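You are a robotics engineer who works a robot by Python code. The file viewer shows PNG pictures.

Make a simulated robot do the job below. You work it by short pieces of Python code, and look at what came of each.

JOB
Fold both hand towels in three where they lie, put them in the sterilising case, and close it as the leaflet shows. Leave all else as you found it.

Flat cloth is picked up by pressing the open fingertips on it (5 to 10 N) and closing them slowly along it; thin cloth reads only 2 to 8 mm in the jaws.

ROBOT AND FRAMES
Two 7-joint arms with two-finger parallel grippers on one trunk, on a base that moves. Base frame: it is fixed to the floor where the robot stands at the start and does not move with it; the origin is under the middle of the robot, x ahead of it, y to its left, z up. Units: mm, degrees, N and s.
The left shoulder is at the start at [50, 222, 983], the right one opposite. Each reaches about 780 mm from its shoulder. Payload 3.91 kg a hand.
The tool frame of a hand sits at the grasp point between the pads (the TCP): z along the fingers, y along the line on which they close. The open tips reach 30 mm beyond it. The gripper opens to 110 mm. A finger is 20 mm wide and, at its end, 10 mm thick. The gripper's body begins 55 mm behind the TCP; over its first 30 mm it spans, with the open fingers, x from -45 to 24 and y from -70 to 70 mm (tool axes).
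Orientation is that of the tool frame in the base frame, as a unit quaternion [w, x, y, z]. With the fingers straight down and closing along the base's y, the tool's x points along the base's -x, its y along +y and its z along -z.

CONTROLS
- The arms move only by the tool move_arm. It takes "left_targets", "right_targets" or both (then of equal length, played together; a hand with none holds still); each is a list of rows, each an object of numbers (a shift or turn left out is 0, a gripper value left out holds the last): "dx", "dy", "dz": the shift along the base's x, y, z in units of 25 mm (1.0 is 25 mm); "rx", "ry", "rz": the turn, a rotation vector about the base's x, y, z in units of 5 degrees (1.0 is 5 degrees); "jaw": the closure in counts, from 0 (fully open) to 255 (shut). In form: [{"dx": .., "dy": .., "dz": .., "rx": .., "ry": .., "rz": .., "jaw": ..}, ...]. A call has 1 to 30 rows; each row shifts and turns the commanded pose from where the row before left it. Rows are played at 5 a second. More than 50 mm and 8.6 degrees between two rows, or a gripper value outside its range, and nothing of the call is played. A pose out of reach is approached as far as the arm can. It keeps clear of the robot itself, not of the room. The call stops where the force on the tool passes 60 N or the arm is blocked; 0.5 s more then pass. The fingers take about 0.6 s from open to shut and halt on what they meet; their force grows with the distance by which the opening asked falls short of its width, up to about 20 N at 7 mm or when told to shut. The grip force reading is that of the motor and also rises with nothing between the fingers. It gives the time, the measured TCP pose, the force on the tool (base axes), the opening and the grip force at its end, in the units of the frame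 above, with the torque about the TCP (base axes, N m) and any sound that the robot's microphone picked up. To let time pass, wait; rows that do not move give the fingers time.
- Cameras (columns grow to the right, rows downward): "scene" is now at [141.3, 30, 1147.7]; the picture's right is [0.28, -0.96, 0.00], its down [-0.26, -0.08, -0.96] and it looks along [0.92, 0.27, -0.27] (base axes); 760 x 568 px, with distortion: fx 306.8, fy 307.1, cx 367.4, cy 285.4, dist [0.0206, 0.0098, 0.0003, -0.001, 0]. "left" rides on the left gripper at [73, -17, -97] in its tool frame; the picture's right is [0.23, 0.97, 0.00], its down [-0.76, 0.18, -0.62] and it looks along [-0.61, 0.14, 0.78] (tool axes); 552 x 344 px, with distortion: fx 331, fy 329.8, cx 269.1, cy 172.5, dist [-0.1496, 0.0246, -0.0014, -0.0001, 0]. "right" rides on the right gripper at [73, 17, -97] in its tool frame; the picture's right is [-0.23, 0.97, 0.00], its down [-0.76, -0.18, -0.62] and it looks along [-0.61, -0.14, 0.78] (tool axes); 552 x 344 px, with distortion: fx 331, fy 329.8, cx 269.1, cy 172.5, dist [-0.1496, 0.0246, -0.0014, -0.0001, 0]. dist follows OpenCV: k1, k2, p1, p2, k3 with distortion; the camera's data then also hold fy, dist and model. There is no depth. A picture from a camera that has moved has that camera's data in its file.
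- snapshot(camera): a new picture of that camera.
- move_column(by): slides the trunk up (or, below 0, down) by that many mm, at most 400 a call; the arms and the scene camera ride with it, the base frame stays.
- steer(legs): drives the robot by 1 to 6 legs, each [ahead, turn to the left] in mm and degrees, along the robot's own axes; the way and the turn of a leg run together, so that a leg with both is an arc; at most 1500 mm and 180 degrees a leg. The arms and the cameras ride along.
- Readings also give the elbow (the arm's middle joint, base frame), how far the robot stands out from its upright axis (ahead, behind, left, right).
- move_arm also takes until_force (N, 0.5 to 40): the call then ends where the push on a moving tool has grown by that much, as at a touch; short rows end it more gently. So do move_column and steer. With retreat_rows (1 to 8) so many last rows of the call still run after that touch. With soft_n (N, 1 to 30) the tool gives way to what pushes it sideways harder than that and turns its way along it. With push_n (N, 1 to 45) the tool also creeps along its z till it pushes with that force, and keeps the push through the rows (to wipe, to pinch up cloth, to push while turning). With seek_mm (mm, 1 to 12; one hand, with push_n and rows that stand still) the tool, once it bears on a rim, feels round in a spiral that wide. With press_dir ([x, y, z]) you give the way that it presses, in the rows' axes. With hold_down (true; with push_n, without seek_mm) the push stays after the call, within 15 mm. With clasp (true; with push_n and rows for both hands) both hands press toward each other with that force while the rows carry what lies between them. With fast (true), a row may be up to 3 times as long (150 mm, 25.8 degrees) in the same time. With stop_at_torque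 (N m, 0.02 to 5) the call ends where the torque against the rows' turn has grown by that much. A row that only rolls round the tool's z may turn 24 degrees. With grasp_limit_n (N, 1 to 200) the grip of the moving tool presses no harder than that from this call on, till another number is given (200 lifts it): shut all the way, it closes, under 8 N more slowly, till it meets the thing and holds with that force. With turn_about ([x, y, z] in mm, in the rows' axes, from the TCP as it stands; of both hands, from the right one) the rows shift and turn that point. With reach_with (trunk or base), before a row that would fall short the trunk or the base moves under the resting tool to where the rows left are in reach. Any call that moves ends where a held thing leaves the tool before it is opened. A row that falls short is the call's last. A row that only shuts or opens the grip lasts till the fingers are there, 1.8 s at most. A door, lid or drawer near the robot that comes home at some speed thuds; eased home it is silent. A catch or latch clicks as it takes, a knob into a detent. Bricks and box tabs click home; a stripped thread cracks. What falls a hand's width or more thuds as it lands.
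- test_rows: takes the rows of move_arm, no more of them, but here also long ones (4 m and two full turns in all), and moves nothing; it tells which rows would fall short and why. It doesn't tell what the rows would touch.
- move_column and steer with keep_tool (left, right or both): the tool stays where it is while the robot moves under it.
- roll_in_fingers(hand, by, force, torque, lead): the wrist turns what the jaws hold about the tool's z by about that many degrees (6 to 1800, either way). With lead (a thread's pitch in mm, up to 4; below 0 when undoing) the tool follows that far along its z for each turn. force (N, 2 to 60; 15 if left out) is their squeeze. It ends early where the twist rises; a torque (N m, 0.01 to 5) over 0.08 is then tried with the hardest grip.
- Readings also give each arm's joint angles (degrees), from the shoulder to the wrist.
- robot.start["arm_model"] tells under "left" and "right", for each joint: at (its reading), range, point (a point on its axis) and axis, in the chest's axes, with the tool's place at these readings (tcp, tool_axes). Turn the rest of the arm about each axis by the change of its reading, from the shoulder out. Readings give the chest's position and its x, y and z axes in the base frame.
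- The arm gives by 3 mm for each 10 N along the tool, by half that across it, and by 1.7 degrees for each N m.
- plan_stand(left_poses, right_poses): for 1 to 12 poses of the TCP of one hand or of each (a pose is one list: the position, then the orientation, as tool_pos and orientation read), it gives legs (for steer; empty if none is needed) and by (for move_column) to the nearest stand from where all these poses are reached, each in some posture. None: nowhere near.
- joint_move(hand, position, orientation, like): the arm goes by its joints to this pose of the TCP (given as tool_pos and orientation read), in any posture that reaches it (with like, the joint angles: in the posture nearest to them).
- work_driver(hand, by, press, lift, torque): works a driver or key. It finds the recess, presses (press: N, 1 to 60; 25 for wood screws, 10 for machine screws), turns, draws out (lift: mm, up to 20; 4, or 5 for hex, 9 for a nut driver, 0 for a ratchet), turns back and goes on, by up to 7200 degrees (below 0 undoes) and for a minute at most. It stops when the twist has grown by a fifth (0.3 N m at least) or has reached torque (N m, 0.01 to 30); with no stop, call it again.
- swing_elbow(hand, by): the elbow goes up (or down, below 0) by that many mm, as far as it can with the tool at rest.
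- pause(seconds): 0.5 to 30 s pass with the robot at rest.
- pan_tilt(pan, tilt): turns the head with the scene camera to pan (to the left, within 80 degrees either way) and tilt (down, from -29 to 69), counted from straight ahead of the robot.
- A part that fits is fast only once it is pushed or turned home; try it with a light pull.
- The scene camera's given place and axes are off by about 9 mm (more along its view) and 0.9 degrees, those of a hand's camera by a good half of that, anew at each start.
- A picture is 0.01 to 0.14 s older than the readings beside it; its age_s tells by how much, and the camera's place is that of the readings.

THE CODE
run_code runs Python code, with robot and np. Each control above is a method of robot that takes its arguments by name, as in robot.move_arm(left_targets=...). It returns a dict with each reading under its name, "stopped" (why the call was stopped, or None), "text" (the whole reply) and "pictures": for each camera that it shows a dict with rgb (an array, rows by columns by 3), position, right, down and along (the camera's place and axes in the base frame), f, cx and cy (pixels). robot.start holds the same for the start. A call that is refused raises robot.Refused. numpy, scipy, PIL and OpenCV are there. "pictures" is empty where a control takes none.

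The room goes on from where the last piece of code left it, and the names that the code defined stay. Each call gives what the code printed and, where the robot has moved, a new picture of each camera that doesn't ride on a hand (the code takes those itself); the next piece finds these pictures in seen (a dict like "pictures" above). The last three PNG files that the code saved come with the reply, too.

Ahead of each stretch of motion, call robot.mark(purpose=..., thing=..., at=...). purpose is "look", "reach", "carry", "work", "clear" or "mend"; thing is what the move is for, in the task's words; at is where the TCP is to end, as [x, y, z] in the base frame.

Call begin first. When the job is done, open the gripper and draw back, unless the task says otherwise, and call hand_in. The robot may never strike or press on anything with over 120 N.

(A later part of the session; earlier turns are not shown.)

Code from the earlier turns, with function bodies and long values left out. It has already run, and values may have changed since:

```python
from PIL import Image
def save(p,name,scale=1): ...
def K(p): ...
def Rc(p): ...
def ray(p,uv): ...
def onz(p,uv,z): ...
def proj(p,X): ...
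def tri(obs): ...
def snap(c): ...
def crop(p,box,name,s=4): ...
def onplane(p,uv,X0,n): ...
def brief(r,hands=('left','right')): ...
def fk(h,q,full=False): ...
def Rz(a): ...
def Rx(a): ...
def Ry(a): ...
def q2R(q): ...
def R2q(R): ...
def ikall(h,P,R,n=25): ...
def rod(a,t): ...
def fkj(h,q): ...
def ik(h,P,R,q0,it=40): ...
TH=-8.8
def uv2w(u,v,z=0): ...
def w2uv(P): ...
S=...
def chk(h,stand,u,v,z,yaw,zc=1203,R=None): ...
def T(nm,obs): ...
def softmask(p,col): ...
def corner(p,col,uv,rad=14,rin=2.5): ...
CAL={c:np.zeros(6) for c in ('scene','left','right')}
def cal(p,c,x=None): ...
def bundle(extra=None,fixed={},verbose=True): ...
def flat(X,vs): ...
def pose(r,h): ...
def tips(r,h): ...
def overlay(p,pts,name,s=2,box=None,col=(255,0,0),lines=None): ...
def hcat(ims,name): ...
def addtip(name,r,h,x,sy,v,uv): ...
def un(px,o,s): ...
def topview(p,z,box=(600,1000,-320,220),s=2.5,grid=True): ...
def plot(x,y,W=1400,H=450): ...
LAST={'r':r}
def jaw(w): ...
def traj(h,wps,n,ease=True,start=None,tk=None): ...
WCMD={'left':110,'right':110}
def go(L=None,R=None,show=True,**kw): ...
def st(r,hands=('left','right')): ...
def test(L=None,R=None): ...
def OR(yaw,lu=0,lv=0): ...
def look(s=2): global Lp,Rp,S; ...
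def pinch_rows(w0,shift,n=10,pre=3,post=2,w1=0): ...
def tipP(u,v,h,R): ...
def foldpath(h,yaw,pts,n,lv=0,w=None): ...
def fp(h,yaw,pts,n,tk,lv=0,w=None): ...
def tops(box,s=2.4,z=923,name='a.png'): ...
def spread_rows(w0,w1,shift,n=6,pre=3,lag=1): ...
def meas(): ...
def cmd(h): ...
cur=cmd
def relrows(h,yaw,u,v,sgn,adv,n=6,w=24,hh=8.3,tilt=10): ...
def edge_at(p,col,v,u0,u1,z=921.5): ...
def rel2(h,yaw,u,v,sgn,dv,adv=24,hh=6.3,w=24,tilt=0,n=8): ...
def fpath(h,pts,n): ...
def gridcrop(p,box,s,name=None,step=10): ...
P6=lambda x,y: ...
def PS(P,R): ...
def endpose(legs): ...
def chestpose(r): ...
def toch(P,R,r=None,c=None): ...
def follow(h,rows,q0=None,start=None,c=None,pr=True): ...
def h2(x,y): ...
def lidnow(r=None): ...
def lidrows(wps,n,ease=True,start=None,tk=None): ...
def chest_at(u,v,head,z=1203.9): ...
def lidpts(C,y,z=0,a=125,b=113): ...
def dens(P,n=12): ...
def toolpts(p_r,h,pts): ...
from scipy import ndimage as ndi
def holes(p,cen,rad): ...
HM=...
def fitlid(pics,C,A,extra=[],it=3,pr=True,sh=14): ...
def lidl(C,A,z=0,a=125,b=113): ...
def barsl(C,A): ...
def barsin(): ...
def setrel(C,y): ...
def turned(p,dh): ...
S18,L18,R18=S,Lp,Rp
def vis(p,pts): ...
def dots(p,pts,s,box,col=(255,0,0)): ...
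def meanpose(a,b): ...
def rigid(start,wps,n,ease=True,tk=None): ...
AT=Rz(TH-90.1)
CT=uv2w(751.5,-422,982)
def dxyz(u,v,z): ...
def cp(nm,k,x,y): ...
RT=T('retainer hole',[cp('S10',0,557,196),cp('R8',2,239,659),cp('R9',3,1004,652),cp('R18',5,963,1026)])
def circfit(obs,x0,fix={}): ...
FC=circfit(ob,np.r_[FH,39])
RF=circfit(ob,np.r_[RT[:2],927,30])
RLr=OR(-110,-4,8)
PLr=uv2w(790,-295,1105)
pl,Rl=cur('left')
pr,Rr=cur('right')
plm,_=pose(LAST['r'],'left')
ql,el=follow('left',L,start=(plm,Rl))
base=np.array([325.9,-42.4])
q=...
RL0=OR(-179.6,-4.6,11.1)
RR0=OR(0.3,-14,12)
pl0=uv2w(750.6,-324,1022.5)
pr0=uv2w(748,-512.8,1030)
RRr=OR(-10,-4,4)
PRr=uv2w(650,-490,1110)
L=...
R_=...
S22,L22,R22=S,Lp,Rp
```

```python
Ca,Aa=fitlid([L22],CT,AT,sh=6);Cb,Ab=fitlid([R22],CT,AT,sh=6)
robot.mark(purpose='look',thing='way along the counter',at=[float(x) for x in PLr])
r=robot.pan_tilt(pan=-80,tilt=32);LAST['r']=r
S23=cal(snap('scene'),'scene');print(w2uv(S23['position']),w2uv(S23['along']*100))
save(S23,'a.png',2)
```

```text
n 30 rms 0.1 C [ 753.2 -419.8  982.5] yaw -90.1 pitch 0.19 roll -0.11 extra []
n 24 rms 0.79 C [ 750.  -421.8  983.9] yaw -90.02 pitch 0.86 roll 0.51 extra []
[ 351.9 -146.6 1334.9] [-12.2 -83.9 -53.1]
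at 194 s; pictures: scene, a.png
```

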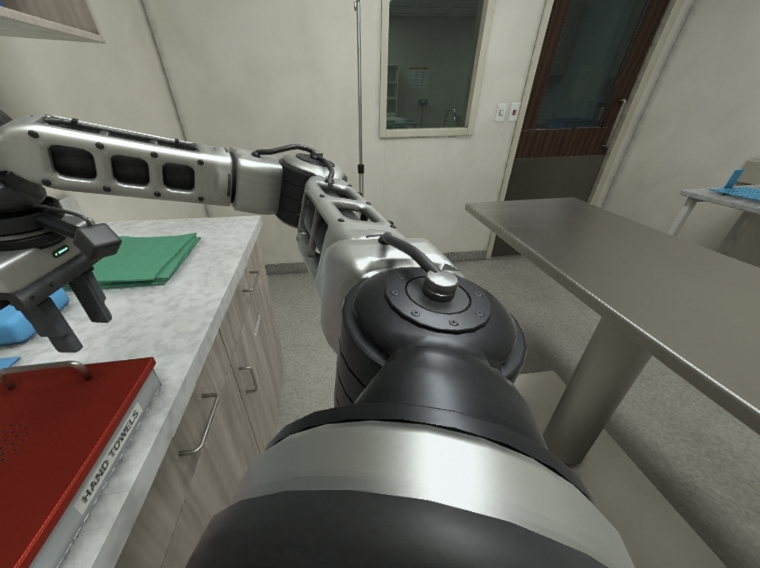

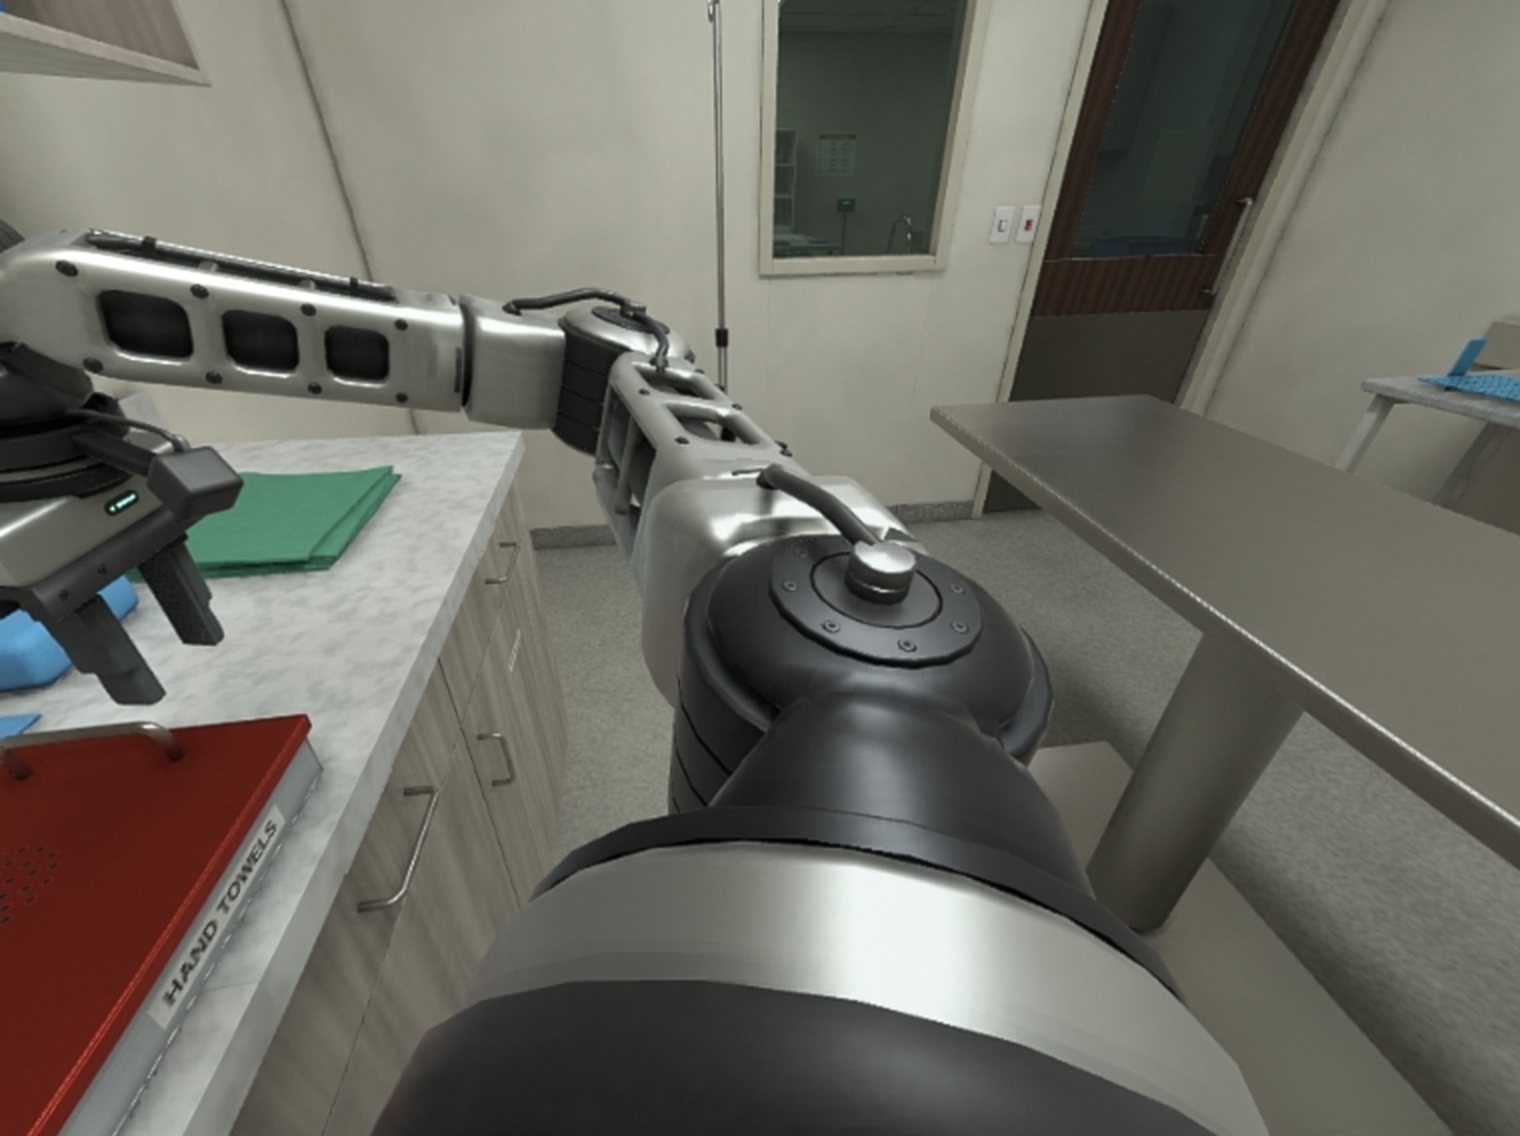

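```python
print('pedestal foot',w2uv(onz(S23,[h2(1128,915)],50)[0]),'plate far corner',w2uv(onz(S23,[h2(1112,742)],50)[0]),w2uv(onz(S23,[h2(1435,1130)],50)[0]))
for z in(800,850,900,950,1000):
    print(z,[w2uv(onz(S23,[h2(*q)],z)[0])[:2].round() for q in((932,407),(1148,395),(1515,838),(1515,534))])
```

```text
pedestal foot [-549.  -736.6   50. ] plate far corner [ -824.5 -1162.3    50. ] [-784.4 -389.8   50. ]
800 [array([ -451., -1776.]), array([-1114., -1774.]), array([-424., -418.]), array([-1108.,  -909.])]
850 [array([ -376., -1623.]), array([ -977., -1622.]), array([-351., -393.]), array([-972., -838.])]
900 [array([ -301., -1471.]), array([ -840., -1470.]), array([-279., -367.]), array([-835., -767.])]
950 [array([ -226., -1319.]), array([ -703., -1318.]), array([-206., -342.]), array([-699., -695.])]
1000 [array([ -151., -1166.]), array([ -566., -1166.]), array([-134., -316.]), array([-562., -624.])]
at 194 s; pictures: none, as the robot has not moved
```

```python
robot.mark(purpose='reach',thing='filter of the sterilising case',at=[float(x) for x in uv2w(965,-492,963)])
r=robot.steer(legs=[[0,-73]],keep_tool='left');LAST['r']=r;st(r);print(endpose([]))
```

```text
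t 205.1 stopped: None chest [315.7, -90.0, 1202.9]
  left uv [ 791.8 -291.5 1104.7] zax [0.073, -0.139, -0.988] yaw_y -18.4 Fuv [-0.  -1.   0.1] T [-0.02, 0.02, -0.02] w 99.6 g 0.2 q [93, 113, -73, 126, 95, -100, -5]
  right uv [  -3.8 -483.2 1110.9] zax [-0.043, -0.085, -0.995] yaw_y 10.3 Fuv [-0.4 -0.9  0. ] T [-0.01, 0.0, -0.01] w 39.9 g 0.0 q [96, 63, -80, 101, 91, -102, 27]
  > stops so far: 1
(array([327.3, -39.5]), -90.4)
at 205 s; pictures: scene
```

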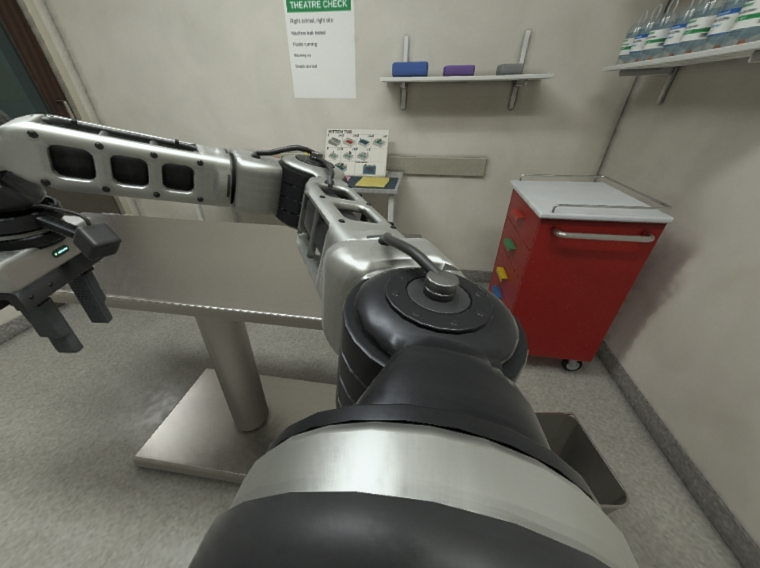

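```python
robot.mark(purpose='reach',thing='filter of the sterilising case',at=[float(x) for x in uv2w(965,-492,963)])
r=robot.steer(legs=[[175,-1]]);LAST['r']=r;st(r);print(endpose([]))
r=robot.pan_tilt(pan=58,tilt=38);LAST['r']=r
look();S24,L24,R24=S,Lp,Rp
pts=[FC[:3],RT,CT,CT+[0,0,15.7]]
def circ(c,r,z=None,n=40): return np.array([[c[0]+r*np.cos(a),c[1]+r*np.sin(a),c[2] if z is None else z] for a in np.linspace(0,2*np.pi,n)])
overlay(Lp,pts,'left.png',2,lines=[circ(FC,FC[3]),circ(RF,RF[3])])
```

```text
t 206.9 stopped: None chest [287.2, -264.7, 1203.9]
  left uv [ 785.3 -477.6 1103.8] zax [0.072, -0.137, -0.988] yaw_y -19.4 Fuv [0.8 0.2 0.6] T [-0.01, 0.01, 0.03] w 99.6 g 0.0 q [93, 113, -73, 126, 95, -100, -5]
  right uv [ -13.9 -657.2 1110.9] zax [-0.044, -0.084, -0.995] yaw_y 9.4 Fuv [ 0.4 -0.3  0. ] T [-0.02, 0.03, 0.02] w 39.9 g 0.0 q [96, 63, -80, 101, 91, -102, 27]
  > stops so far: 1
(array([ 320.8, -215.7]), -91.3)
at 210 s; pictures: scene, right.png, left.png
```

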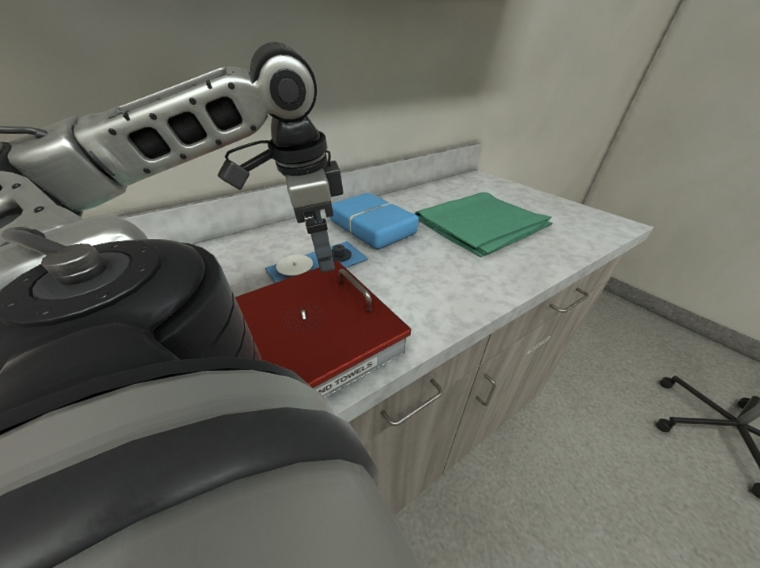

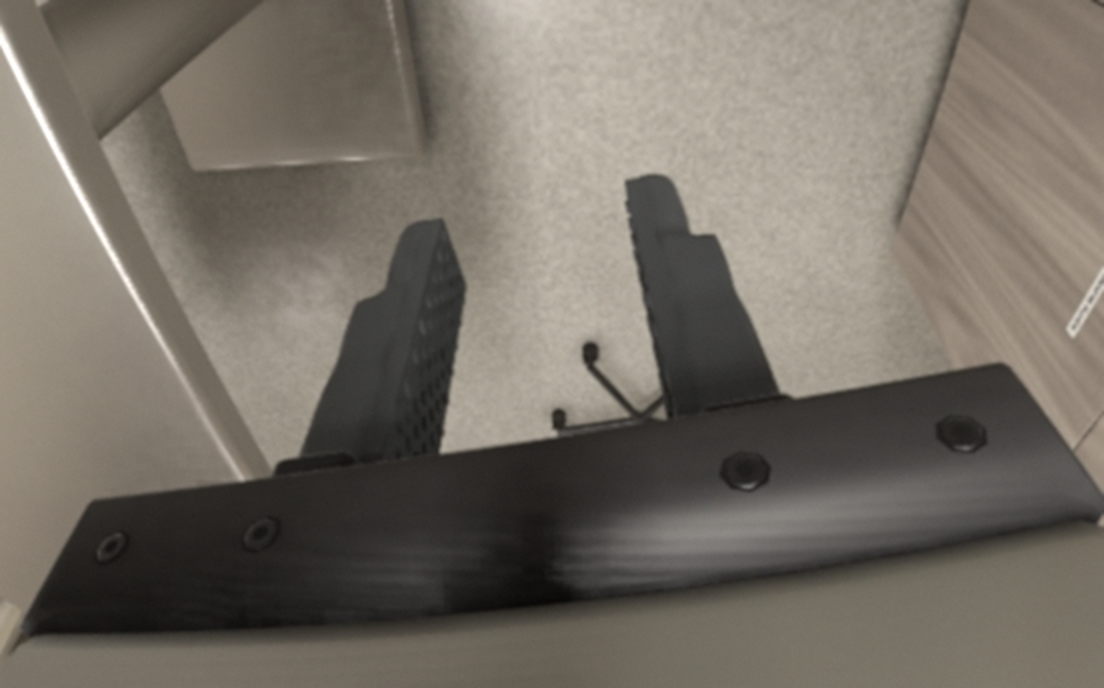

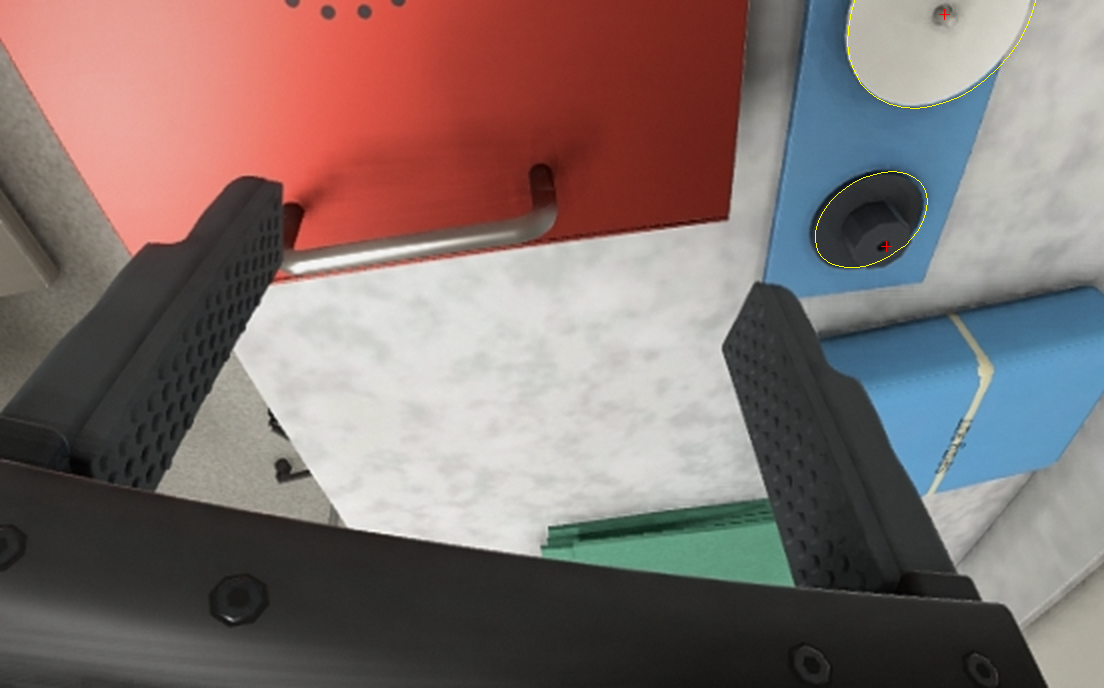

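```python
RFi=OR(-105)
robot.mark(purpose='reach',thing='filter of the sterilising case',at=[float(x) for x in uv2w(965,-492,963)])
L=traj('left',[(uv2w(925,-490,1070),OR(-106,-1,2),100),(uv2w(965,-492.3,1003),RFi,100)],11)
test(L);go(L)
look();S25,L25=S,Lp
overlay(Lp,pts[:2],'left.png',2,lines=[circ(FC,FC[3]),circ(RF,RF[3])])
crop(Lp,(190,20,370,230),'a.png',5)
```

```text
every row is in reach
t 212.1 stopped: None chest [287.3, -266.6, 1203.4]
  left uv [ 966.3 -493.1 1001.5] zax [0.001, -0.004, -1.0] yaw_y -15.0 Fuv [ 0.1  0.1 -0.7] T [-0.02, -0.02, 0.01] w 99.6 g 0.1 q [84, 103, -88, 80, 92, -86, -37]
  > left joints allow a turn about the tool's z of: [130.0, -200.0]
  > stops so far: 1
at 212 s; pictures: scene, right.png, left.png, a.png
```

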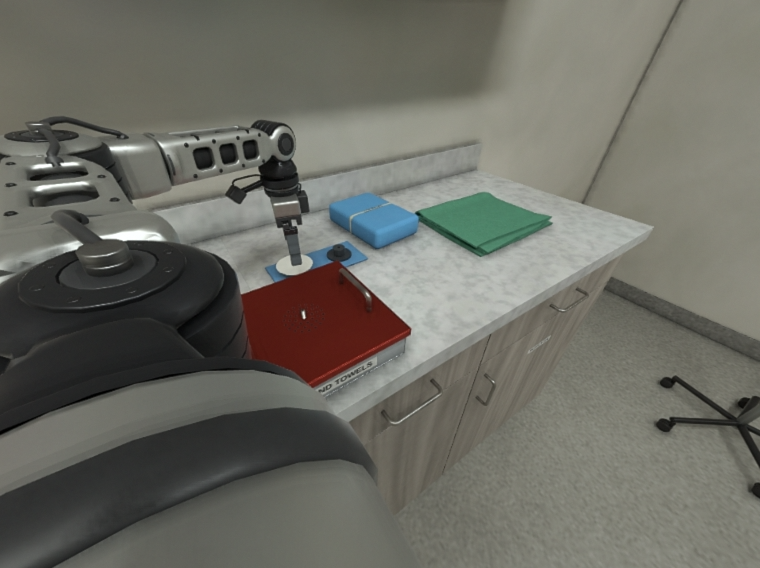

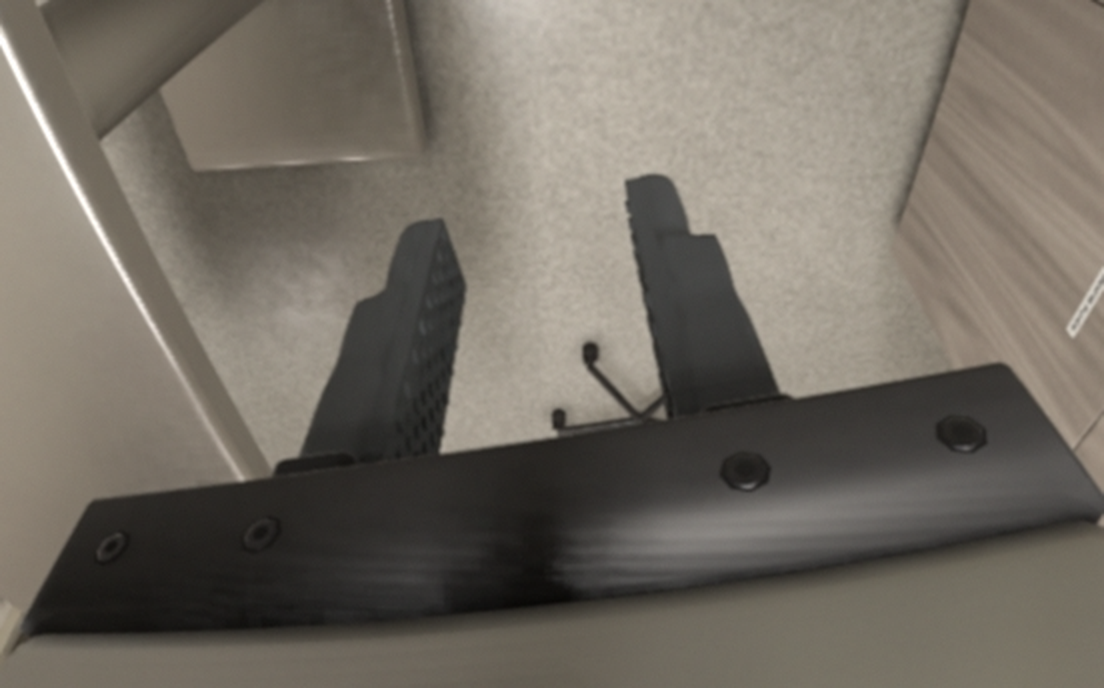

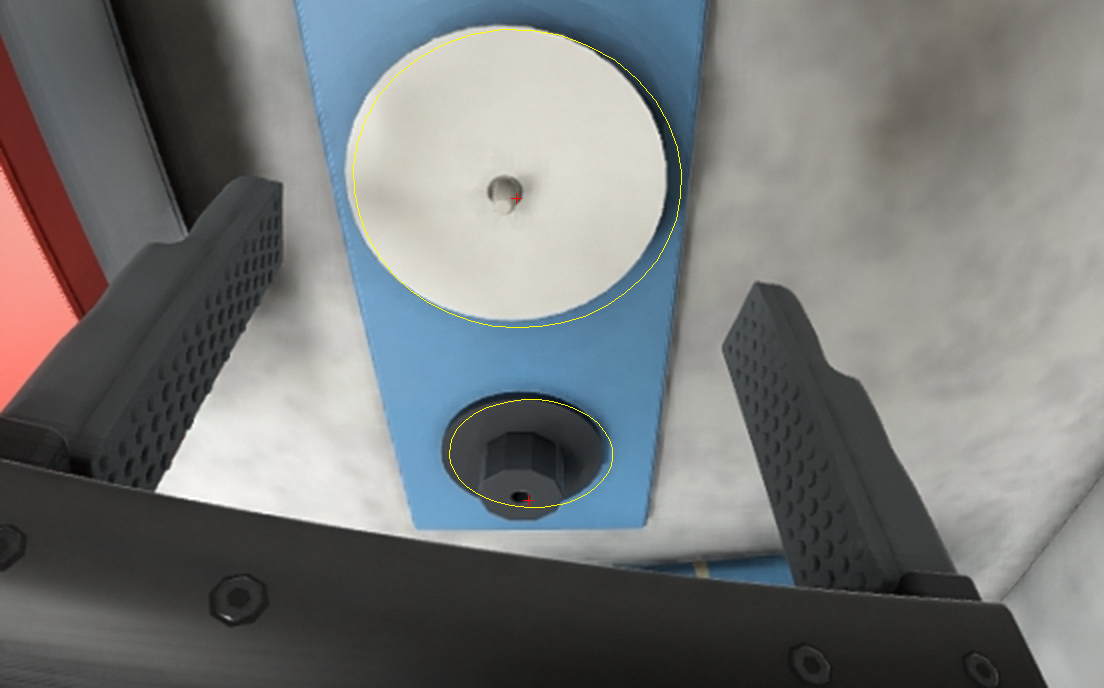

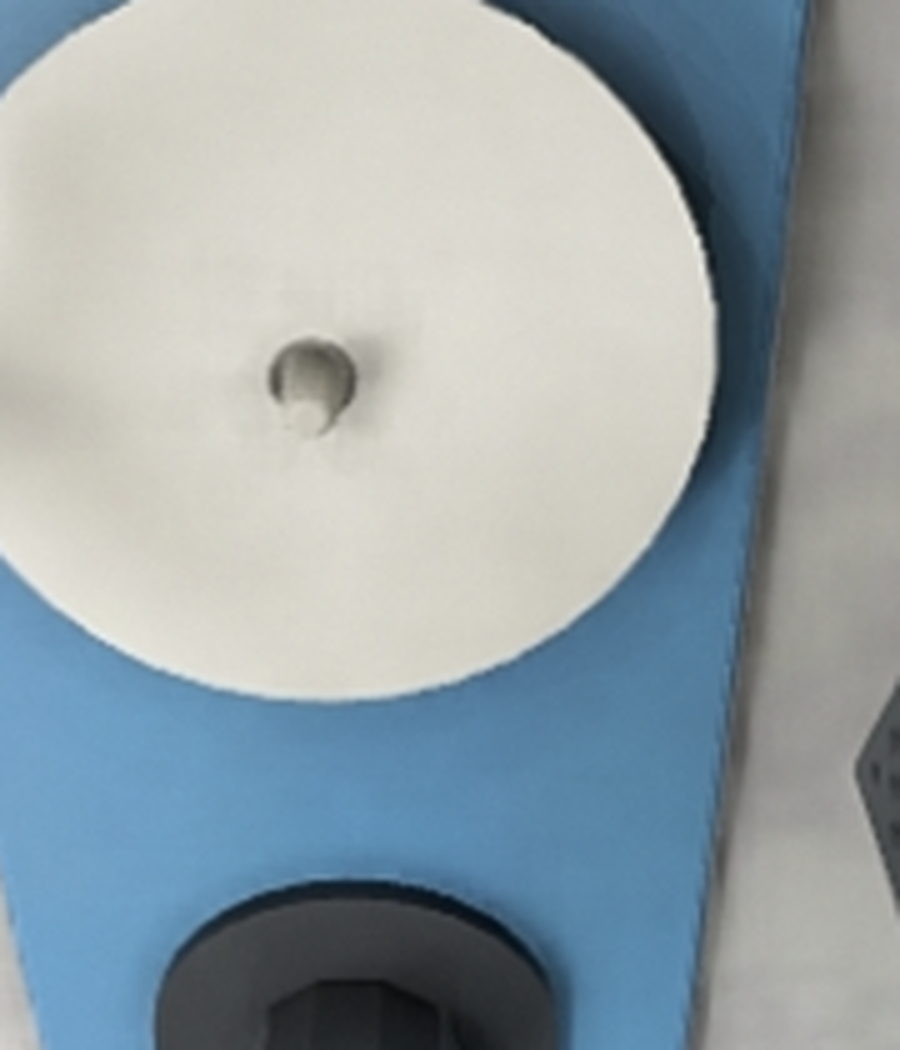

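```python
def radial_edges(p,c3,r,sign=1,angs=None,span=5,chan=lambda im:im[...,0].astype(float),minstep=35):
    im=chan(p['rgb']);out=[]
    for a in (angs if angs is not None else np.arange(0,360,8)):
        d=np.array([np.cos(np.radians(a)),np.sin(np.radians(a)),0]);rs=np.linspace(r-span,r+span,81)
        px=proj(p,c3+rs[:,None]*d)
        if px.min()<1 or px[:,0].max()>im.shape[1]-2 or px[:,1].max()>im.shape[0]-2: continue
        v=ndi.map_coordinates(im,[px[:,1],px[:,0]],order=1);g=-sign*np.gradient(ndi.gaussian_filter1d(v,2));k=g.argmax()
        if sign*(v[max(k-14,0)]-v[min(k+14,80)])>minstep and 4<k<76: out.append((p,px[k]))
    return out
c3=FC[:3]+uv2w(-2,0.5,0)
o25=radial_edges(L25,c3,40.5);o24=radial_edges(L24,c3,40.5);o22=radial_edges(L22,c3,40.5);oS=radial_edges(S24,c3,40.5,span=8)
o22=[o for o in o22 if o[1][0]>412 and o[1][1]<186]
print(len(o25),len(o24),len(o22),len(oS))
F2=circfit(o25+o24+o22,np.r_[c3,40.5]);circfit(o25+o24+o22+oS,np.r_[c3,40.5])
for z in(936,938.5,941): circfit(o25,np.r_[c3,40.5],{2:z})
T('hole',[(L25,h2(505,192)),(L24,h2(944,14)),(L22,h2(842,341))])
T('spindle top',[(L25,(190+305/5-.5,20+419/5-.5)),(L24,h2(952,19)),(L22,h2(845,347))])
RT2=T('ret hole',[(L25,h2(519,497)),(L24,h2(883,247))])
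T('mat corner',[(L25,h2(646,526)),(L24,h2(923,282))]);T('mat corner',[(L25,h2(415,528)),(L22,h2(720,478))])
hcat([crop(L24,(400,0,540,140),None,5) if False else Image.fromarray(L24['rgb']).crop((400,0,540,140)).resize((700,700),Image.BICUBIC),Image.fromarray(np.clip(L25['rgb'].astype(float)*2.2,0,255).astype(np.uint8)).crop((212,180,312,280)).resize((700,700),Image.BICUBIC)],'a.png')
```

```text
45 23 20 32
circle [ 962.1 -490.2  939.3] D 80.3 rms 0.66
circle [ 962.1 -490.1  939.4] D 80.3 rms 0.57
circle [ 961.8 -491.6  936. ] D 81.7 rms 0.24
circle [ 962.  -490.4  938.5] D 80.4 rms 0.24
circle [ 962.2 -489.2  941. ] D 79.1 rms 0.24
hole [ 876.3 -631.4  941.3] uv [ 962.5 -489.9  941.3] [array([0.7, 1.4]), array([ 0. , -1.3]), array([-0.3,  0.3])]
spindle top [ 876.  -631.5  946.8] uv [ 962.3 -490.1  946.8] [array([ 1.5, -0.6]), array([-0.6, -0.9]), array([-0.2,  0.9])]
ret hole [ 856.7 -742.7  946.8] uv [ 960.2 -602.9  946.8] [array([0.4, 1.3]), array([-0.4, -0.8])]
mat corner [ 899.  -803.1  922.3] uv [1011.3 -656.1  922.3] [array([0.3, 0.8]), array([-0.3, -0.6])]
mat corner [ 802.3 -782.   924.6] uv [ 912.5 -650.1  924.6] [array([ 0.2, -0.9]), array([-0. ,  0.5])]
at 212 s; pictures: a.png
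```

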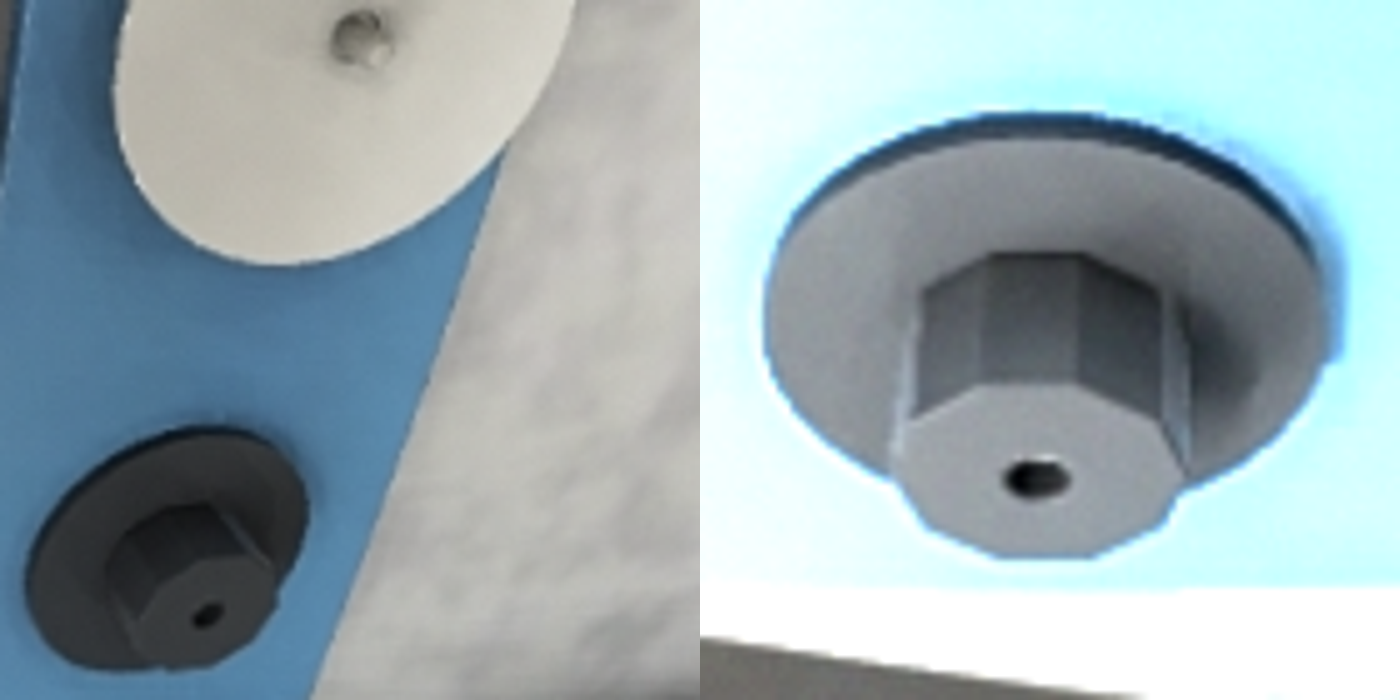

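```python
r=robot.snapshot(camera='left');print([k for k in r.keys()]);print(r['text'][:300])
P,R=pose(LAST['r'],'left');p=r['pictures']['left']
print('raw cam in tool',(R.T@(np.array(p['position'])-P)).round(2),(R.T@np.array(p['along'])).round(4),(R.T@np.array(p['right'])).round(4))
np.set_printoptions(precision=3,suppress=True)
print('raw cam in tool',(R.T@(np.array(p['position'])-P)),(R.T@np.array(p['along'])),(R.T@np.array(p['right'])))
print(CAL)
```

```text
['stopped', 'text', 'taken', 'pictures']
taken
raw cam in tool [ 73.5 -17.5 -98.8] [-0.6  0.1  0.8] [0.2 1.  0. ]
raw cam in tool [ 73.447 -17.514 -98.824] [-0.608  0.141  0.781] [0.226 0.974 0.   ]
{'scene': array([-0.46 ,  7.13 , -2.398, -0.008,  0.283,  0.406]), 'left': array([ 5.885, -6.612,  7.413, -0.331, -0.408, -0.422]), 'right': array([ 1.975,  3.394, -4.133, -0.572, -0.433, -0.558])}
at 212 s; pictures: none, as the robot has not moved
```

```python
np.set_printoptions(precision=1,suppress=True)
P0,R0=pose(robot.start,'left');p0=robot.start['pictures']['left']
camT=dict(p0);camT['position']=R0.T@(np.array(p0['position'])-P0)
for k in('right','down','along'): camT[k]=R0.T@np.array(p0[k])
print([round(float(x),2) for x in camT['position']])
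camT=cal(camT,'left')
def toolpose(p):
    """tool pose implied by a calibrated left picture"""
    R=Rc(p)@np.linalg.inv(Rc(camT));return np.array(p['position'])-R@camT['position'],R
Pt,Rt=toolpose(L25);print(w2uv(Pt),w2uv(pose(LAST['r'],'left')[0]),w2uv(100*Rt[:,2]))
F3=circfit(o25,np.r_[c3,40.0],{3:40.05})
print('filter in tool',Rt.T@(F3[:3]-Pt))
# where the fingers' midline really is in this camera model
for nm,px in(('L tip near corner',h2(283,184)),('L tip far corner',h2(284,252)),('R tip near corner',h2(757,283)),('R tip far corner',h2(722,348))):
    q=dict(camT);print(nm,onz(q,[px],30)[0])
```

```text
[73.3, -15.51, -97.23]
[ 964.7 -492.6 1003.3] [ 966.3 -493.1 1001.5] [   0.4   -0.7 -100. ]
circle [ 962.  -490.1  939.1] D 80.1 rms 0.24
filter in tool [ 2.1 -3.5 64.1]
L tip near corner [ 10.7 -48.   30. ]
L tip far corner [ -5.2 -47.7  30. ]
R tip near corner [10.8 51.4 30. ]
R tip far corner [-7.8 51.1 30. ]
at 212 s; pictures: none, as the robot has not moved
```

```python
camT=dict(p0);camT['position']=np.array([73,-17,-97.]);al=np.array([-0.608,0.141,0.781]);al/=np.linalg.norm(al);rt=np.cross([0,0,1.],-al);rt/=np.linalg.norm(rt)
camT['along']=al;camT['right']=rt;camT['down']=np.cross(al,rt);print(rt*100,camT['down']*100)
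camT=cal(camT,'left')
Pt,Rt=toolpose(L25);ft=Rt.T@(F3[:3]-Pt);print(w2uv(Pt),ft)
step=Rt@(ft-np.array([0,0,23.5]));print('step',w2uv(step))
P,R=pose(LAST['r'],'left')
L=traj('left',[(P+np.r_[step[:2],step[2]*0.5],R,97),(P+step,R,93)],6,start=(P,R))
robot.mark(purpose='reach',thing='filter of the sterilising case',at=[float(x) for x in Pt+step])
go(L)
look();L26=Lp
o26=radial_edges(L26,F3[:3],40.05,span=4);print(len(o26))
F4=circfit(o26,F3,{3:40.05});Pt,Rt=toolpose(L26);print('filter in tool',Rt.T@(F4[:3]-Pt),w2uv(Pt))
```

```text
[22.6 97.4 -0. ] [-76.1  17.6 -62.4]
[ 965.9 -492.5 1003.3] [ 1.5 -4.5 64.2]
step [ -3.9   2.5 -40.7]
t 214.0 stopped: None chest [287.3, -266.6, 1203.3]
  left uv [ 958.7 -490.2  963.9] zax [0.001, -0.004, -1.0] yaw_y -15.2 Fuv [1.  0.1 0.3] T [0.02, -0.01, -0.03] w 93.2 g 0.0 q [81, 103, -93, 81, 94, -78, -36]
  > left joints allow a turn about the tool's z of: [130.0, -200.0]
  > stops so far: 1
45
circle [ 963.6 -490.5  938.1] D 80.1 rms 0.3
filter in tool [ 0.7  1.7 24.7] [ 961.7 -490.7  962.7]
at 214 s; pictures: scene, left.png, right.png
```

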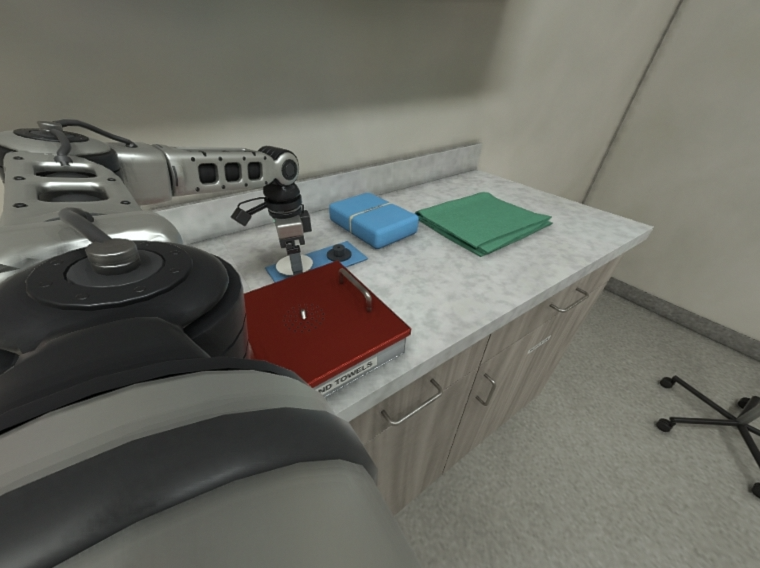

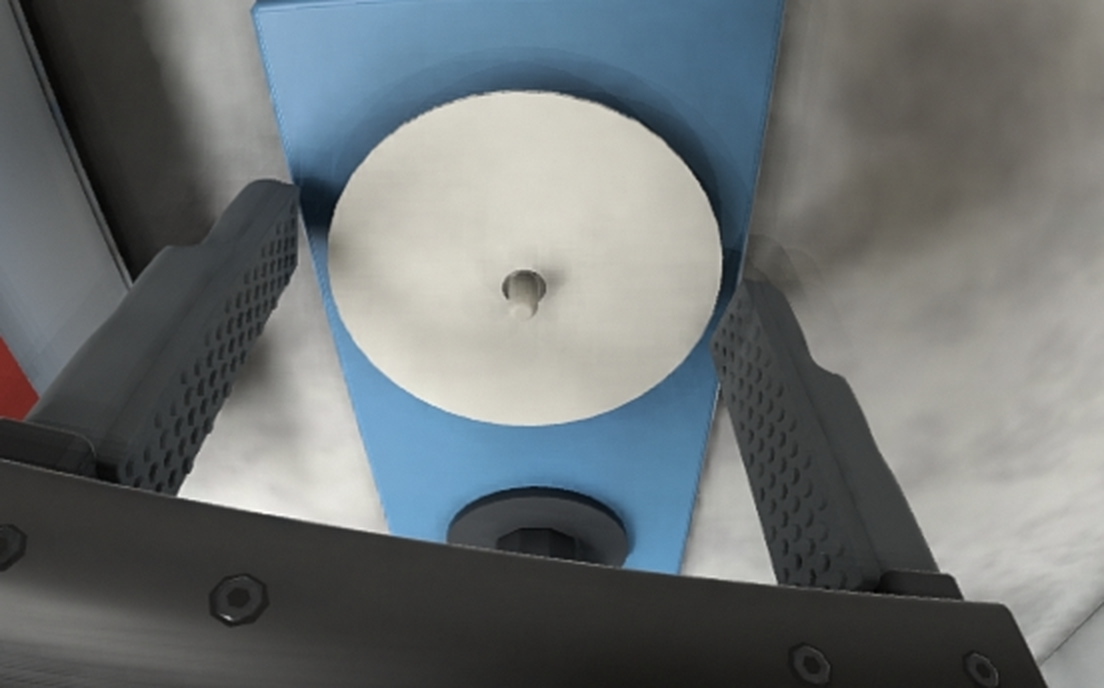

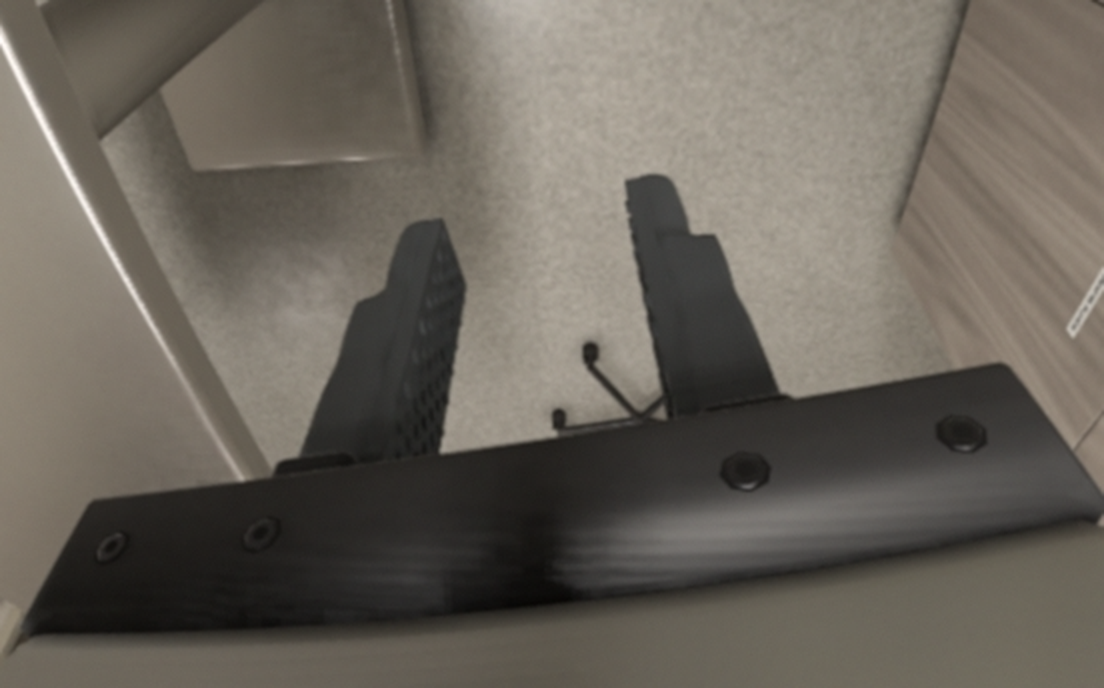

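```python
d=Rt@np.array([0.5,1.4,2.0])/25
go([dict(dx=d[0],dy=d[1],dz=d[2],jaw=jaw(88)),dict(jaw=255),dict(),dict()],grasp_limit_n=8)
look();L27=Lp
o27=radial_edges(L27,F4[:3],40.05,span=4);print(len(o27))
F5=circfit(o27,F4,{3:40.05});Pt,Rt=toolpose(L27);print('filter in tool',Rt.T@(F5[:3]-Pt),w2uv(Pt))
```

```text
t 215.5 stopped: None chest [287.3, -266.6, 1203.3]
  left uv [ 962.3 -490.   959.7] zax [0.001, -0.004, -1.0] yaw_y -15.2 Fuv [-0.2 -0.9 -0.5] T [-0.01, 0.01, -0.04] w 79.2 g 7.8 q [81, 103, -94, 81, 94, -78, -36]
  > left_mean force: [0.36, -0.25, -0.16]
  > right_mean force: [-0.08, 0.01, 0.02]
  > left joints allow a turn about the tool's z of: [130.0, -200.0]
  > stops so far: 1
43
circle [ 964.1 -490.2  939.2] D 80.1 rms 0.35
filter in tool [ 0.2  0.6 22.3] [ 963.4 -490.1  961.5]
at 216 s; pictures: scene, left.png, right.png
```

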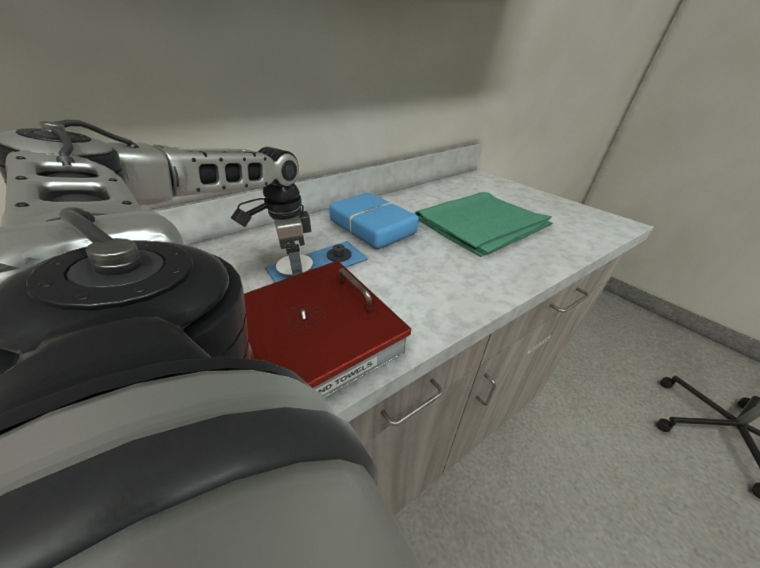

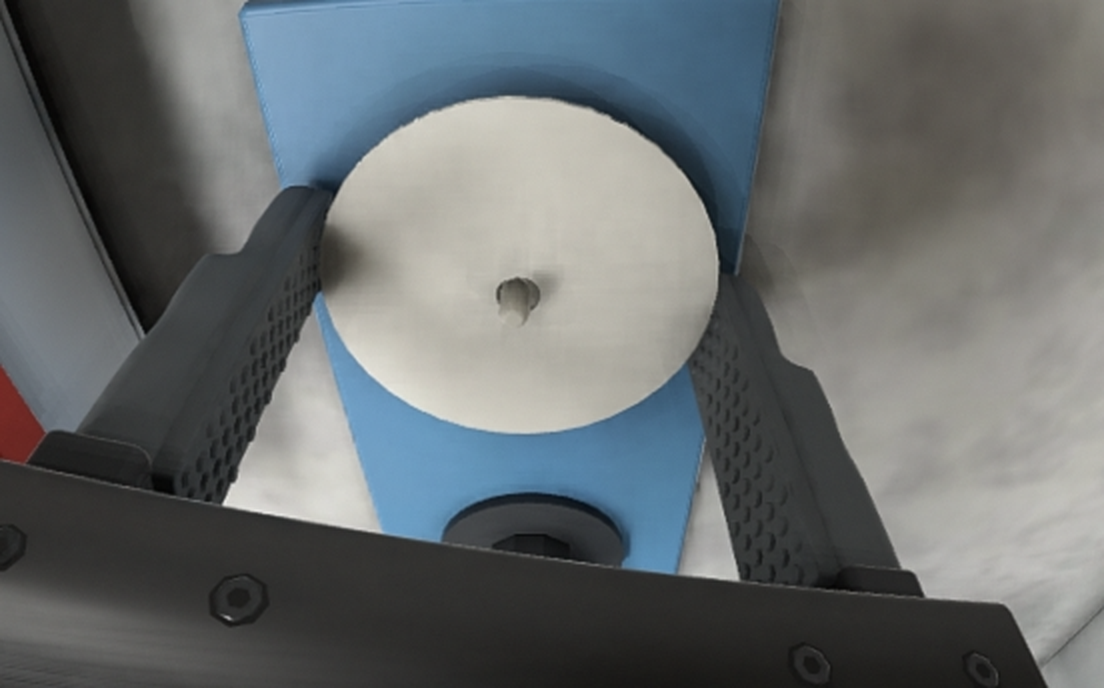

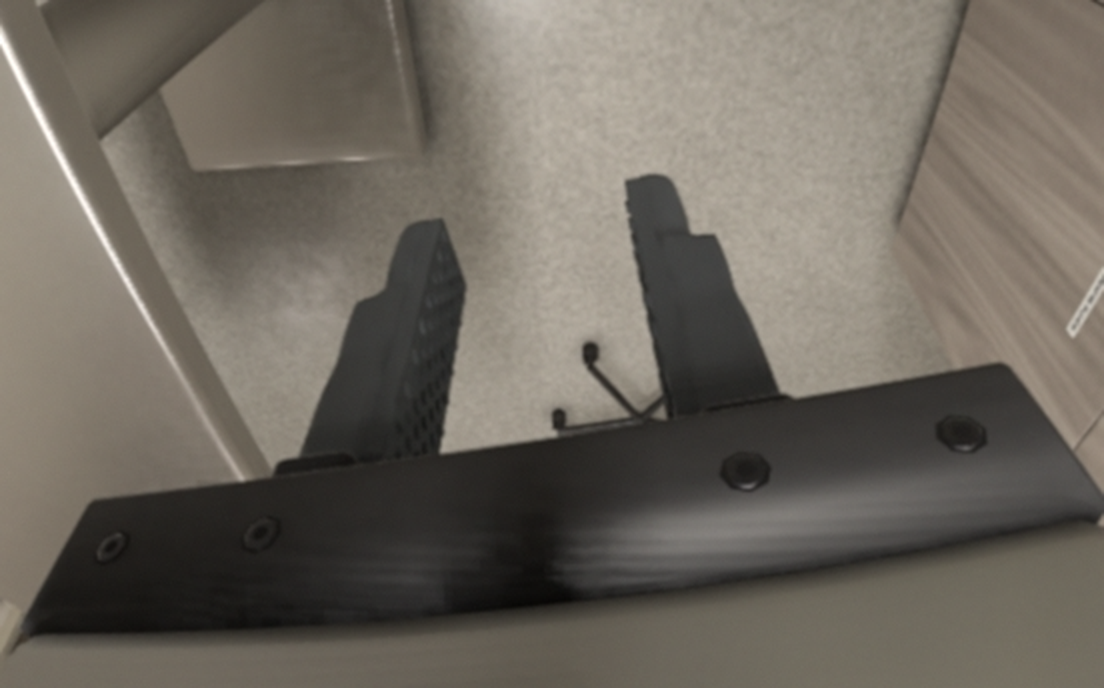

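```python
P,R=Pt,Rt
L=traj('left',[(P+[0,0,22],R),(uv2w(935,-486,1045),R),(uv2w(860,-478,1060),R),(uv2w(765,-466,1056),OR(-100))],17,start=(P,R),tk=[0.14,0.42,0.66,1])
test(L)
robot.mark(purpose='carry',thing='filter of the sterilising case',at=[float(x) for x in uv2w(752,-421,1013)])
go(L)
look();S28,L28=S,Lp
Pt,Rt=toolpose(L28);print(w2uv(Pt))
g=Pt+Rt@np.array([0.2,0.6,22.3]);o28=radial_edges(L28,g,40.05,span=4,chan=lambda im:im[...,1].astype(float));print(len(o28))
F6=circfit(o28,np.r_[g,40.05],{3:40.05});ft=Rt.T@(F6[:3]-Pt);print('filter in tool',ft)
Ca,Aa=fitlid([L28],CT,AT,sh=10)
overlay(L28,Ca+HM@Aa.T,'left.png',2,lines=[circ(F6,40.05)])
```

```text
every row is in reach
t 219.3 stopped: None chest [286.4, -264.8, 1204.5]
  left uv [ 764.4 -464.2 1056.2] zax [-0.003, 0.0, -1.0] yaw_y -10.2 Fuv [-0.4 -0.6 -0.3] T [0.01, 0.0, 0.03] w 79.2 g 8.0 q [88, 113, -79, 128, 96, -96, 7]
  > left joints allow a turn about the tool's z of: [180.0, -160.0]
  > stops so far: 1
[ 764.4 -465.  1057.1]
34
circle [ 765.  -465.1 1034.8] D 80.1 rms 0.97
filter in tool [ 0.1  0.6 22.3]
n 7 rms 0.14 C [ 751.5 -422.1  983.6] yaw -89.67 pitch -1.96 roll 1.99 extra []
at 219 s; pictures: scene, right.png, left.png
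```

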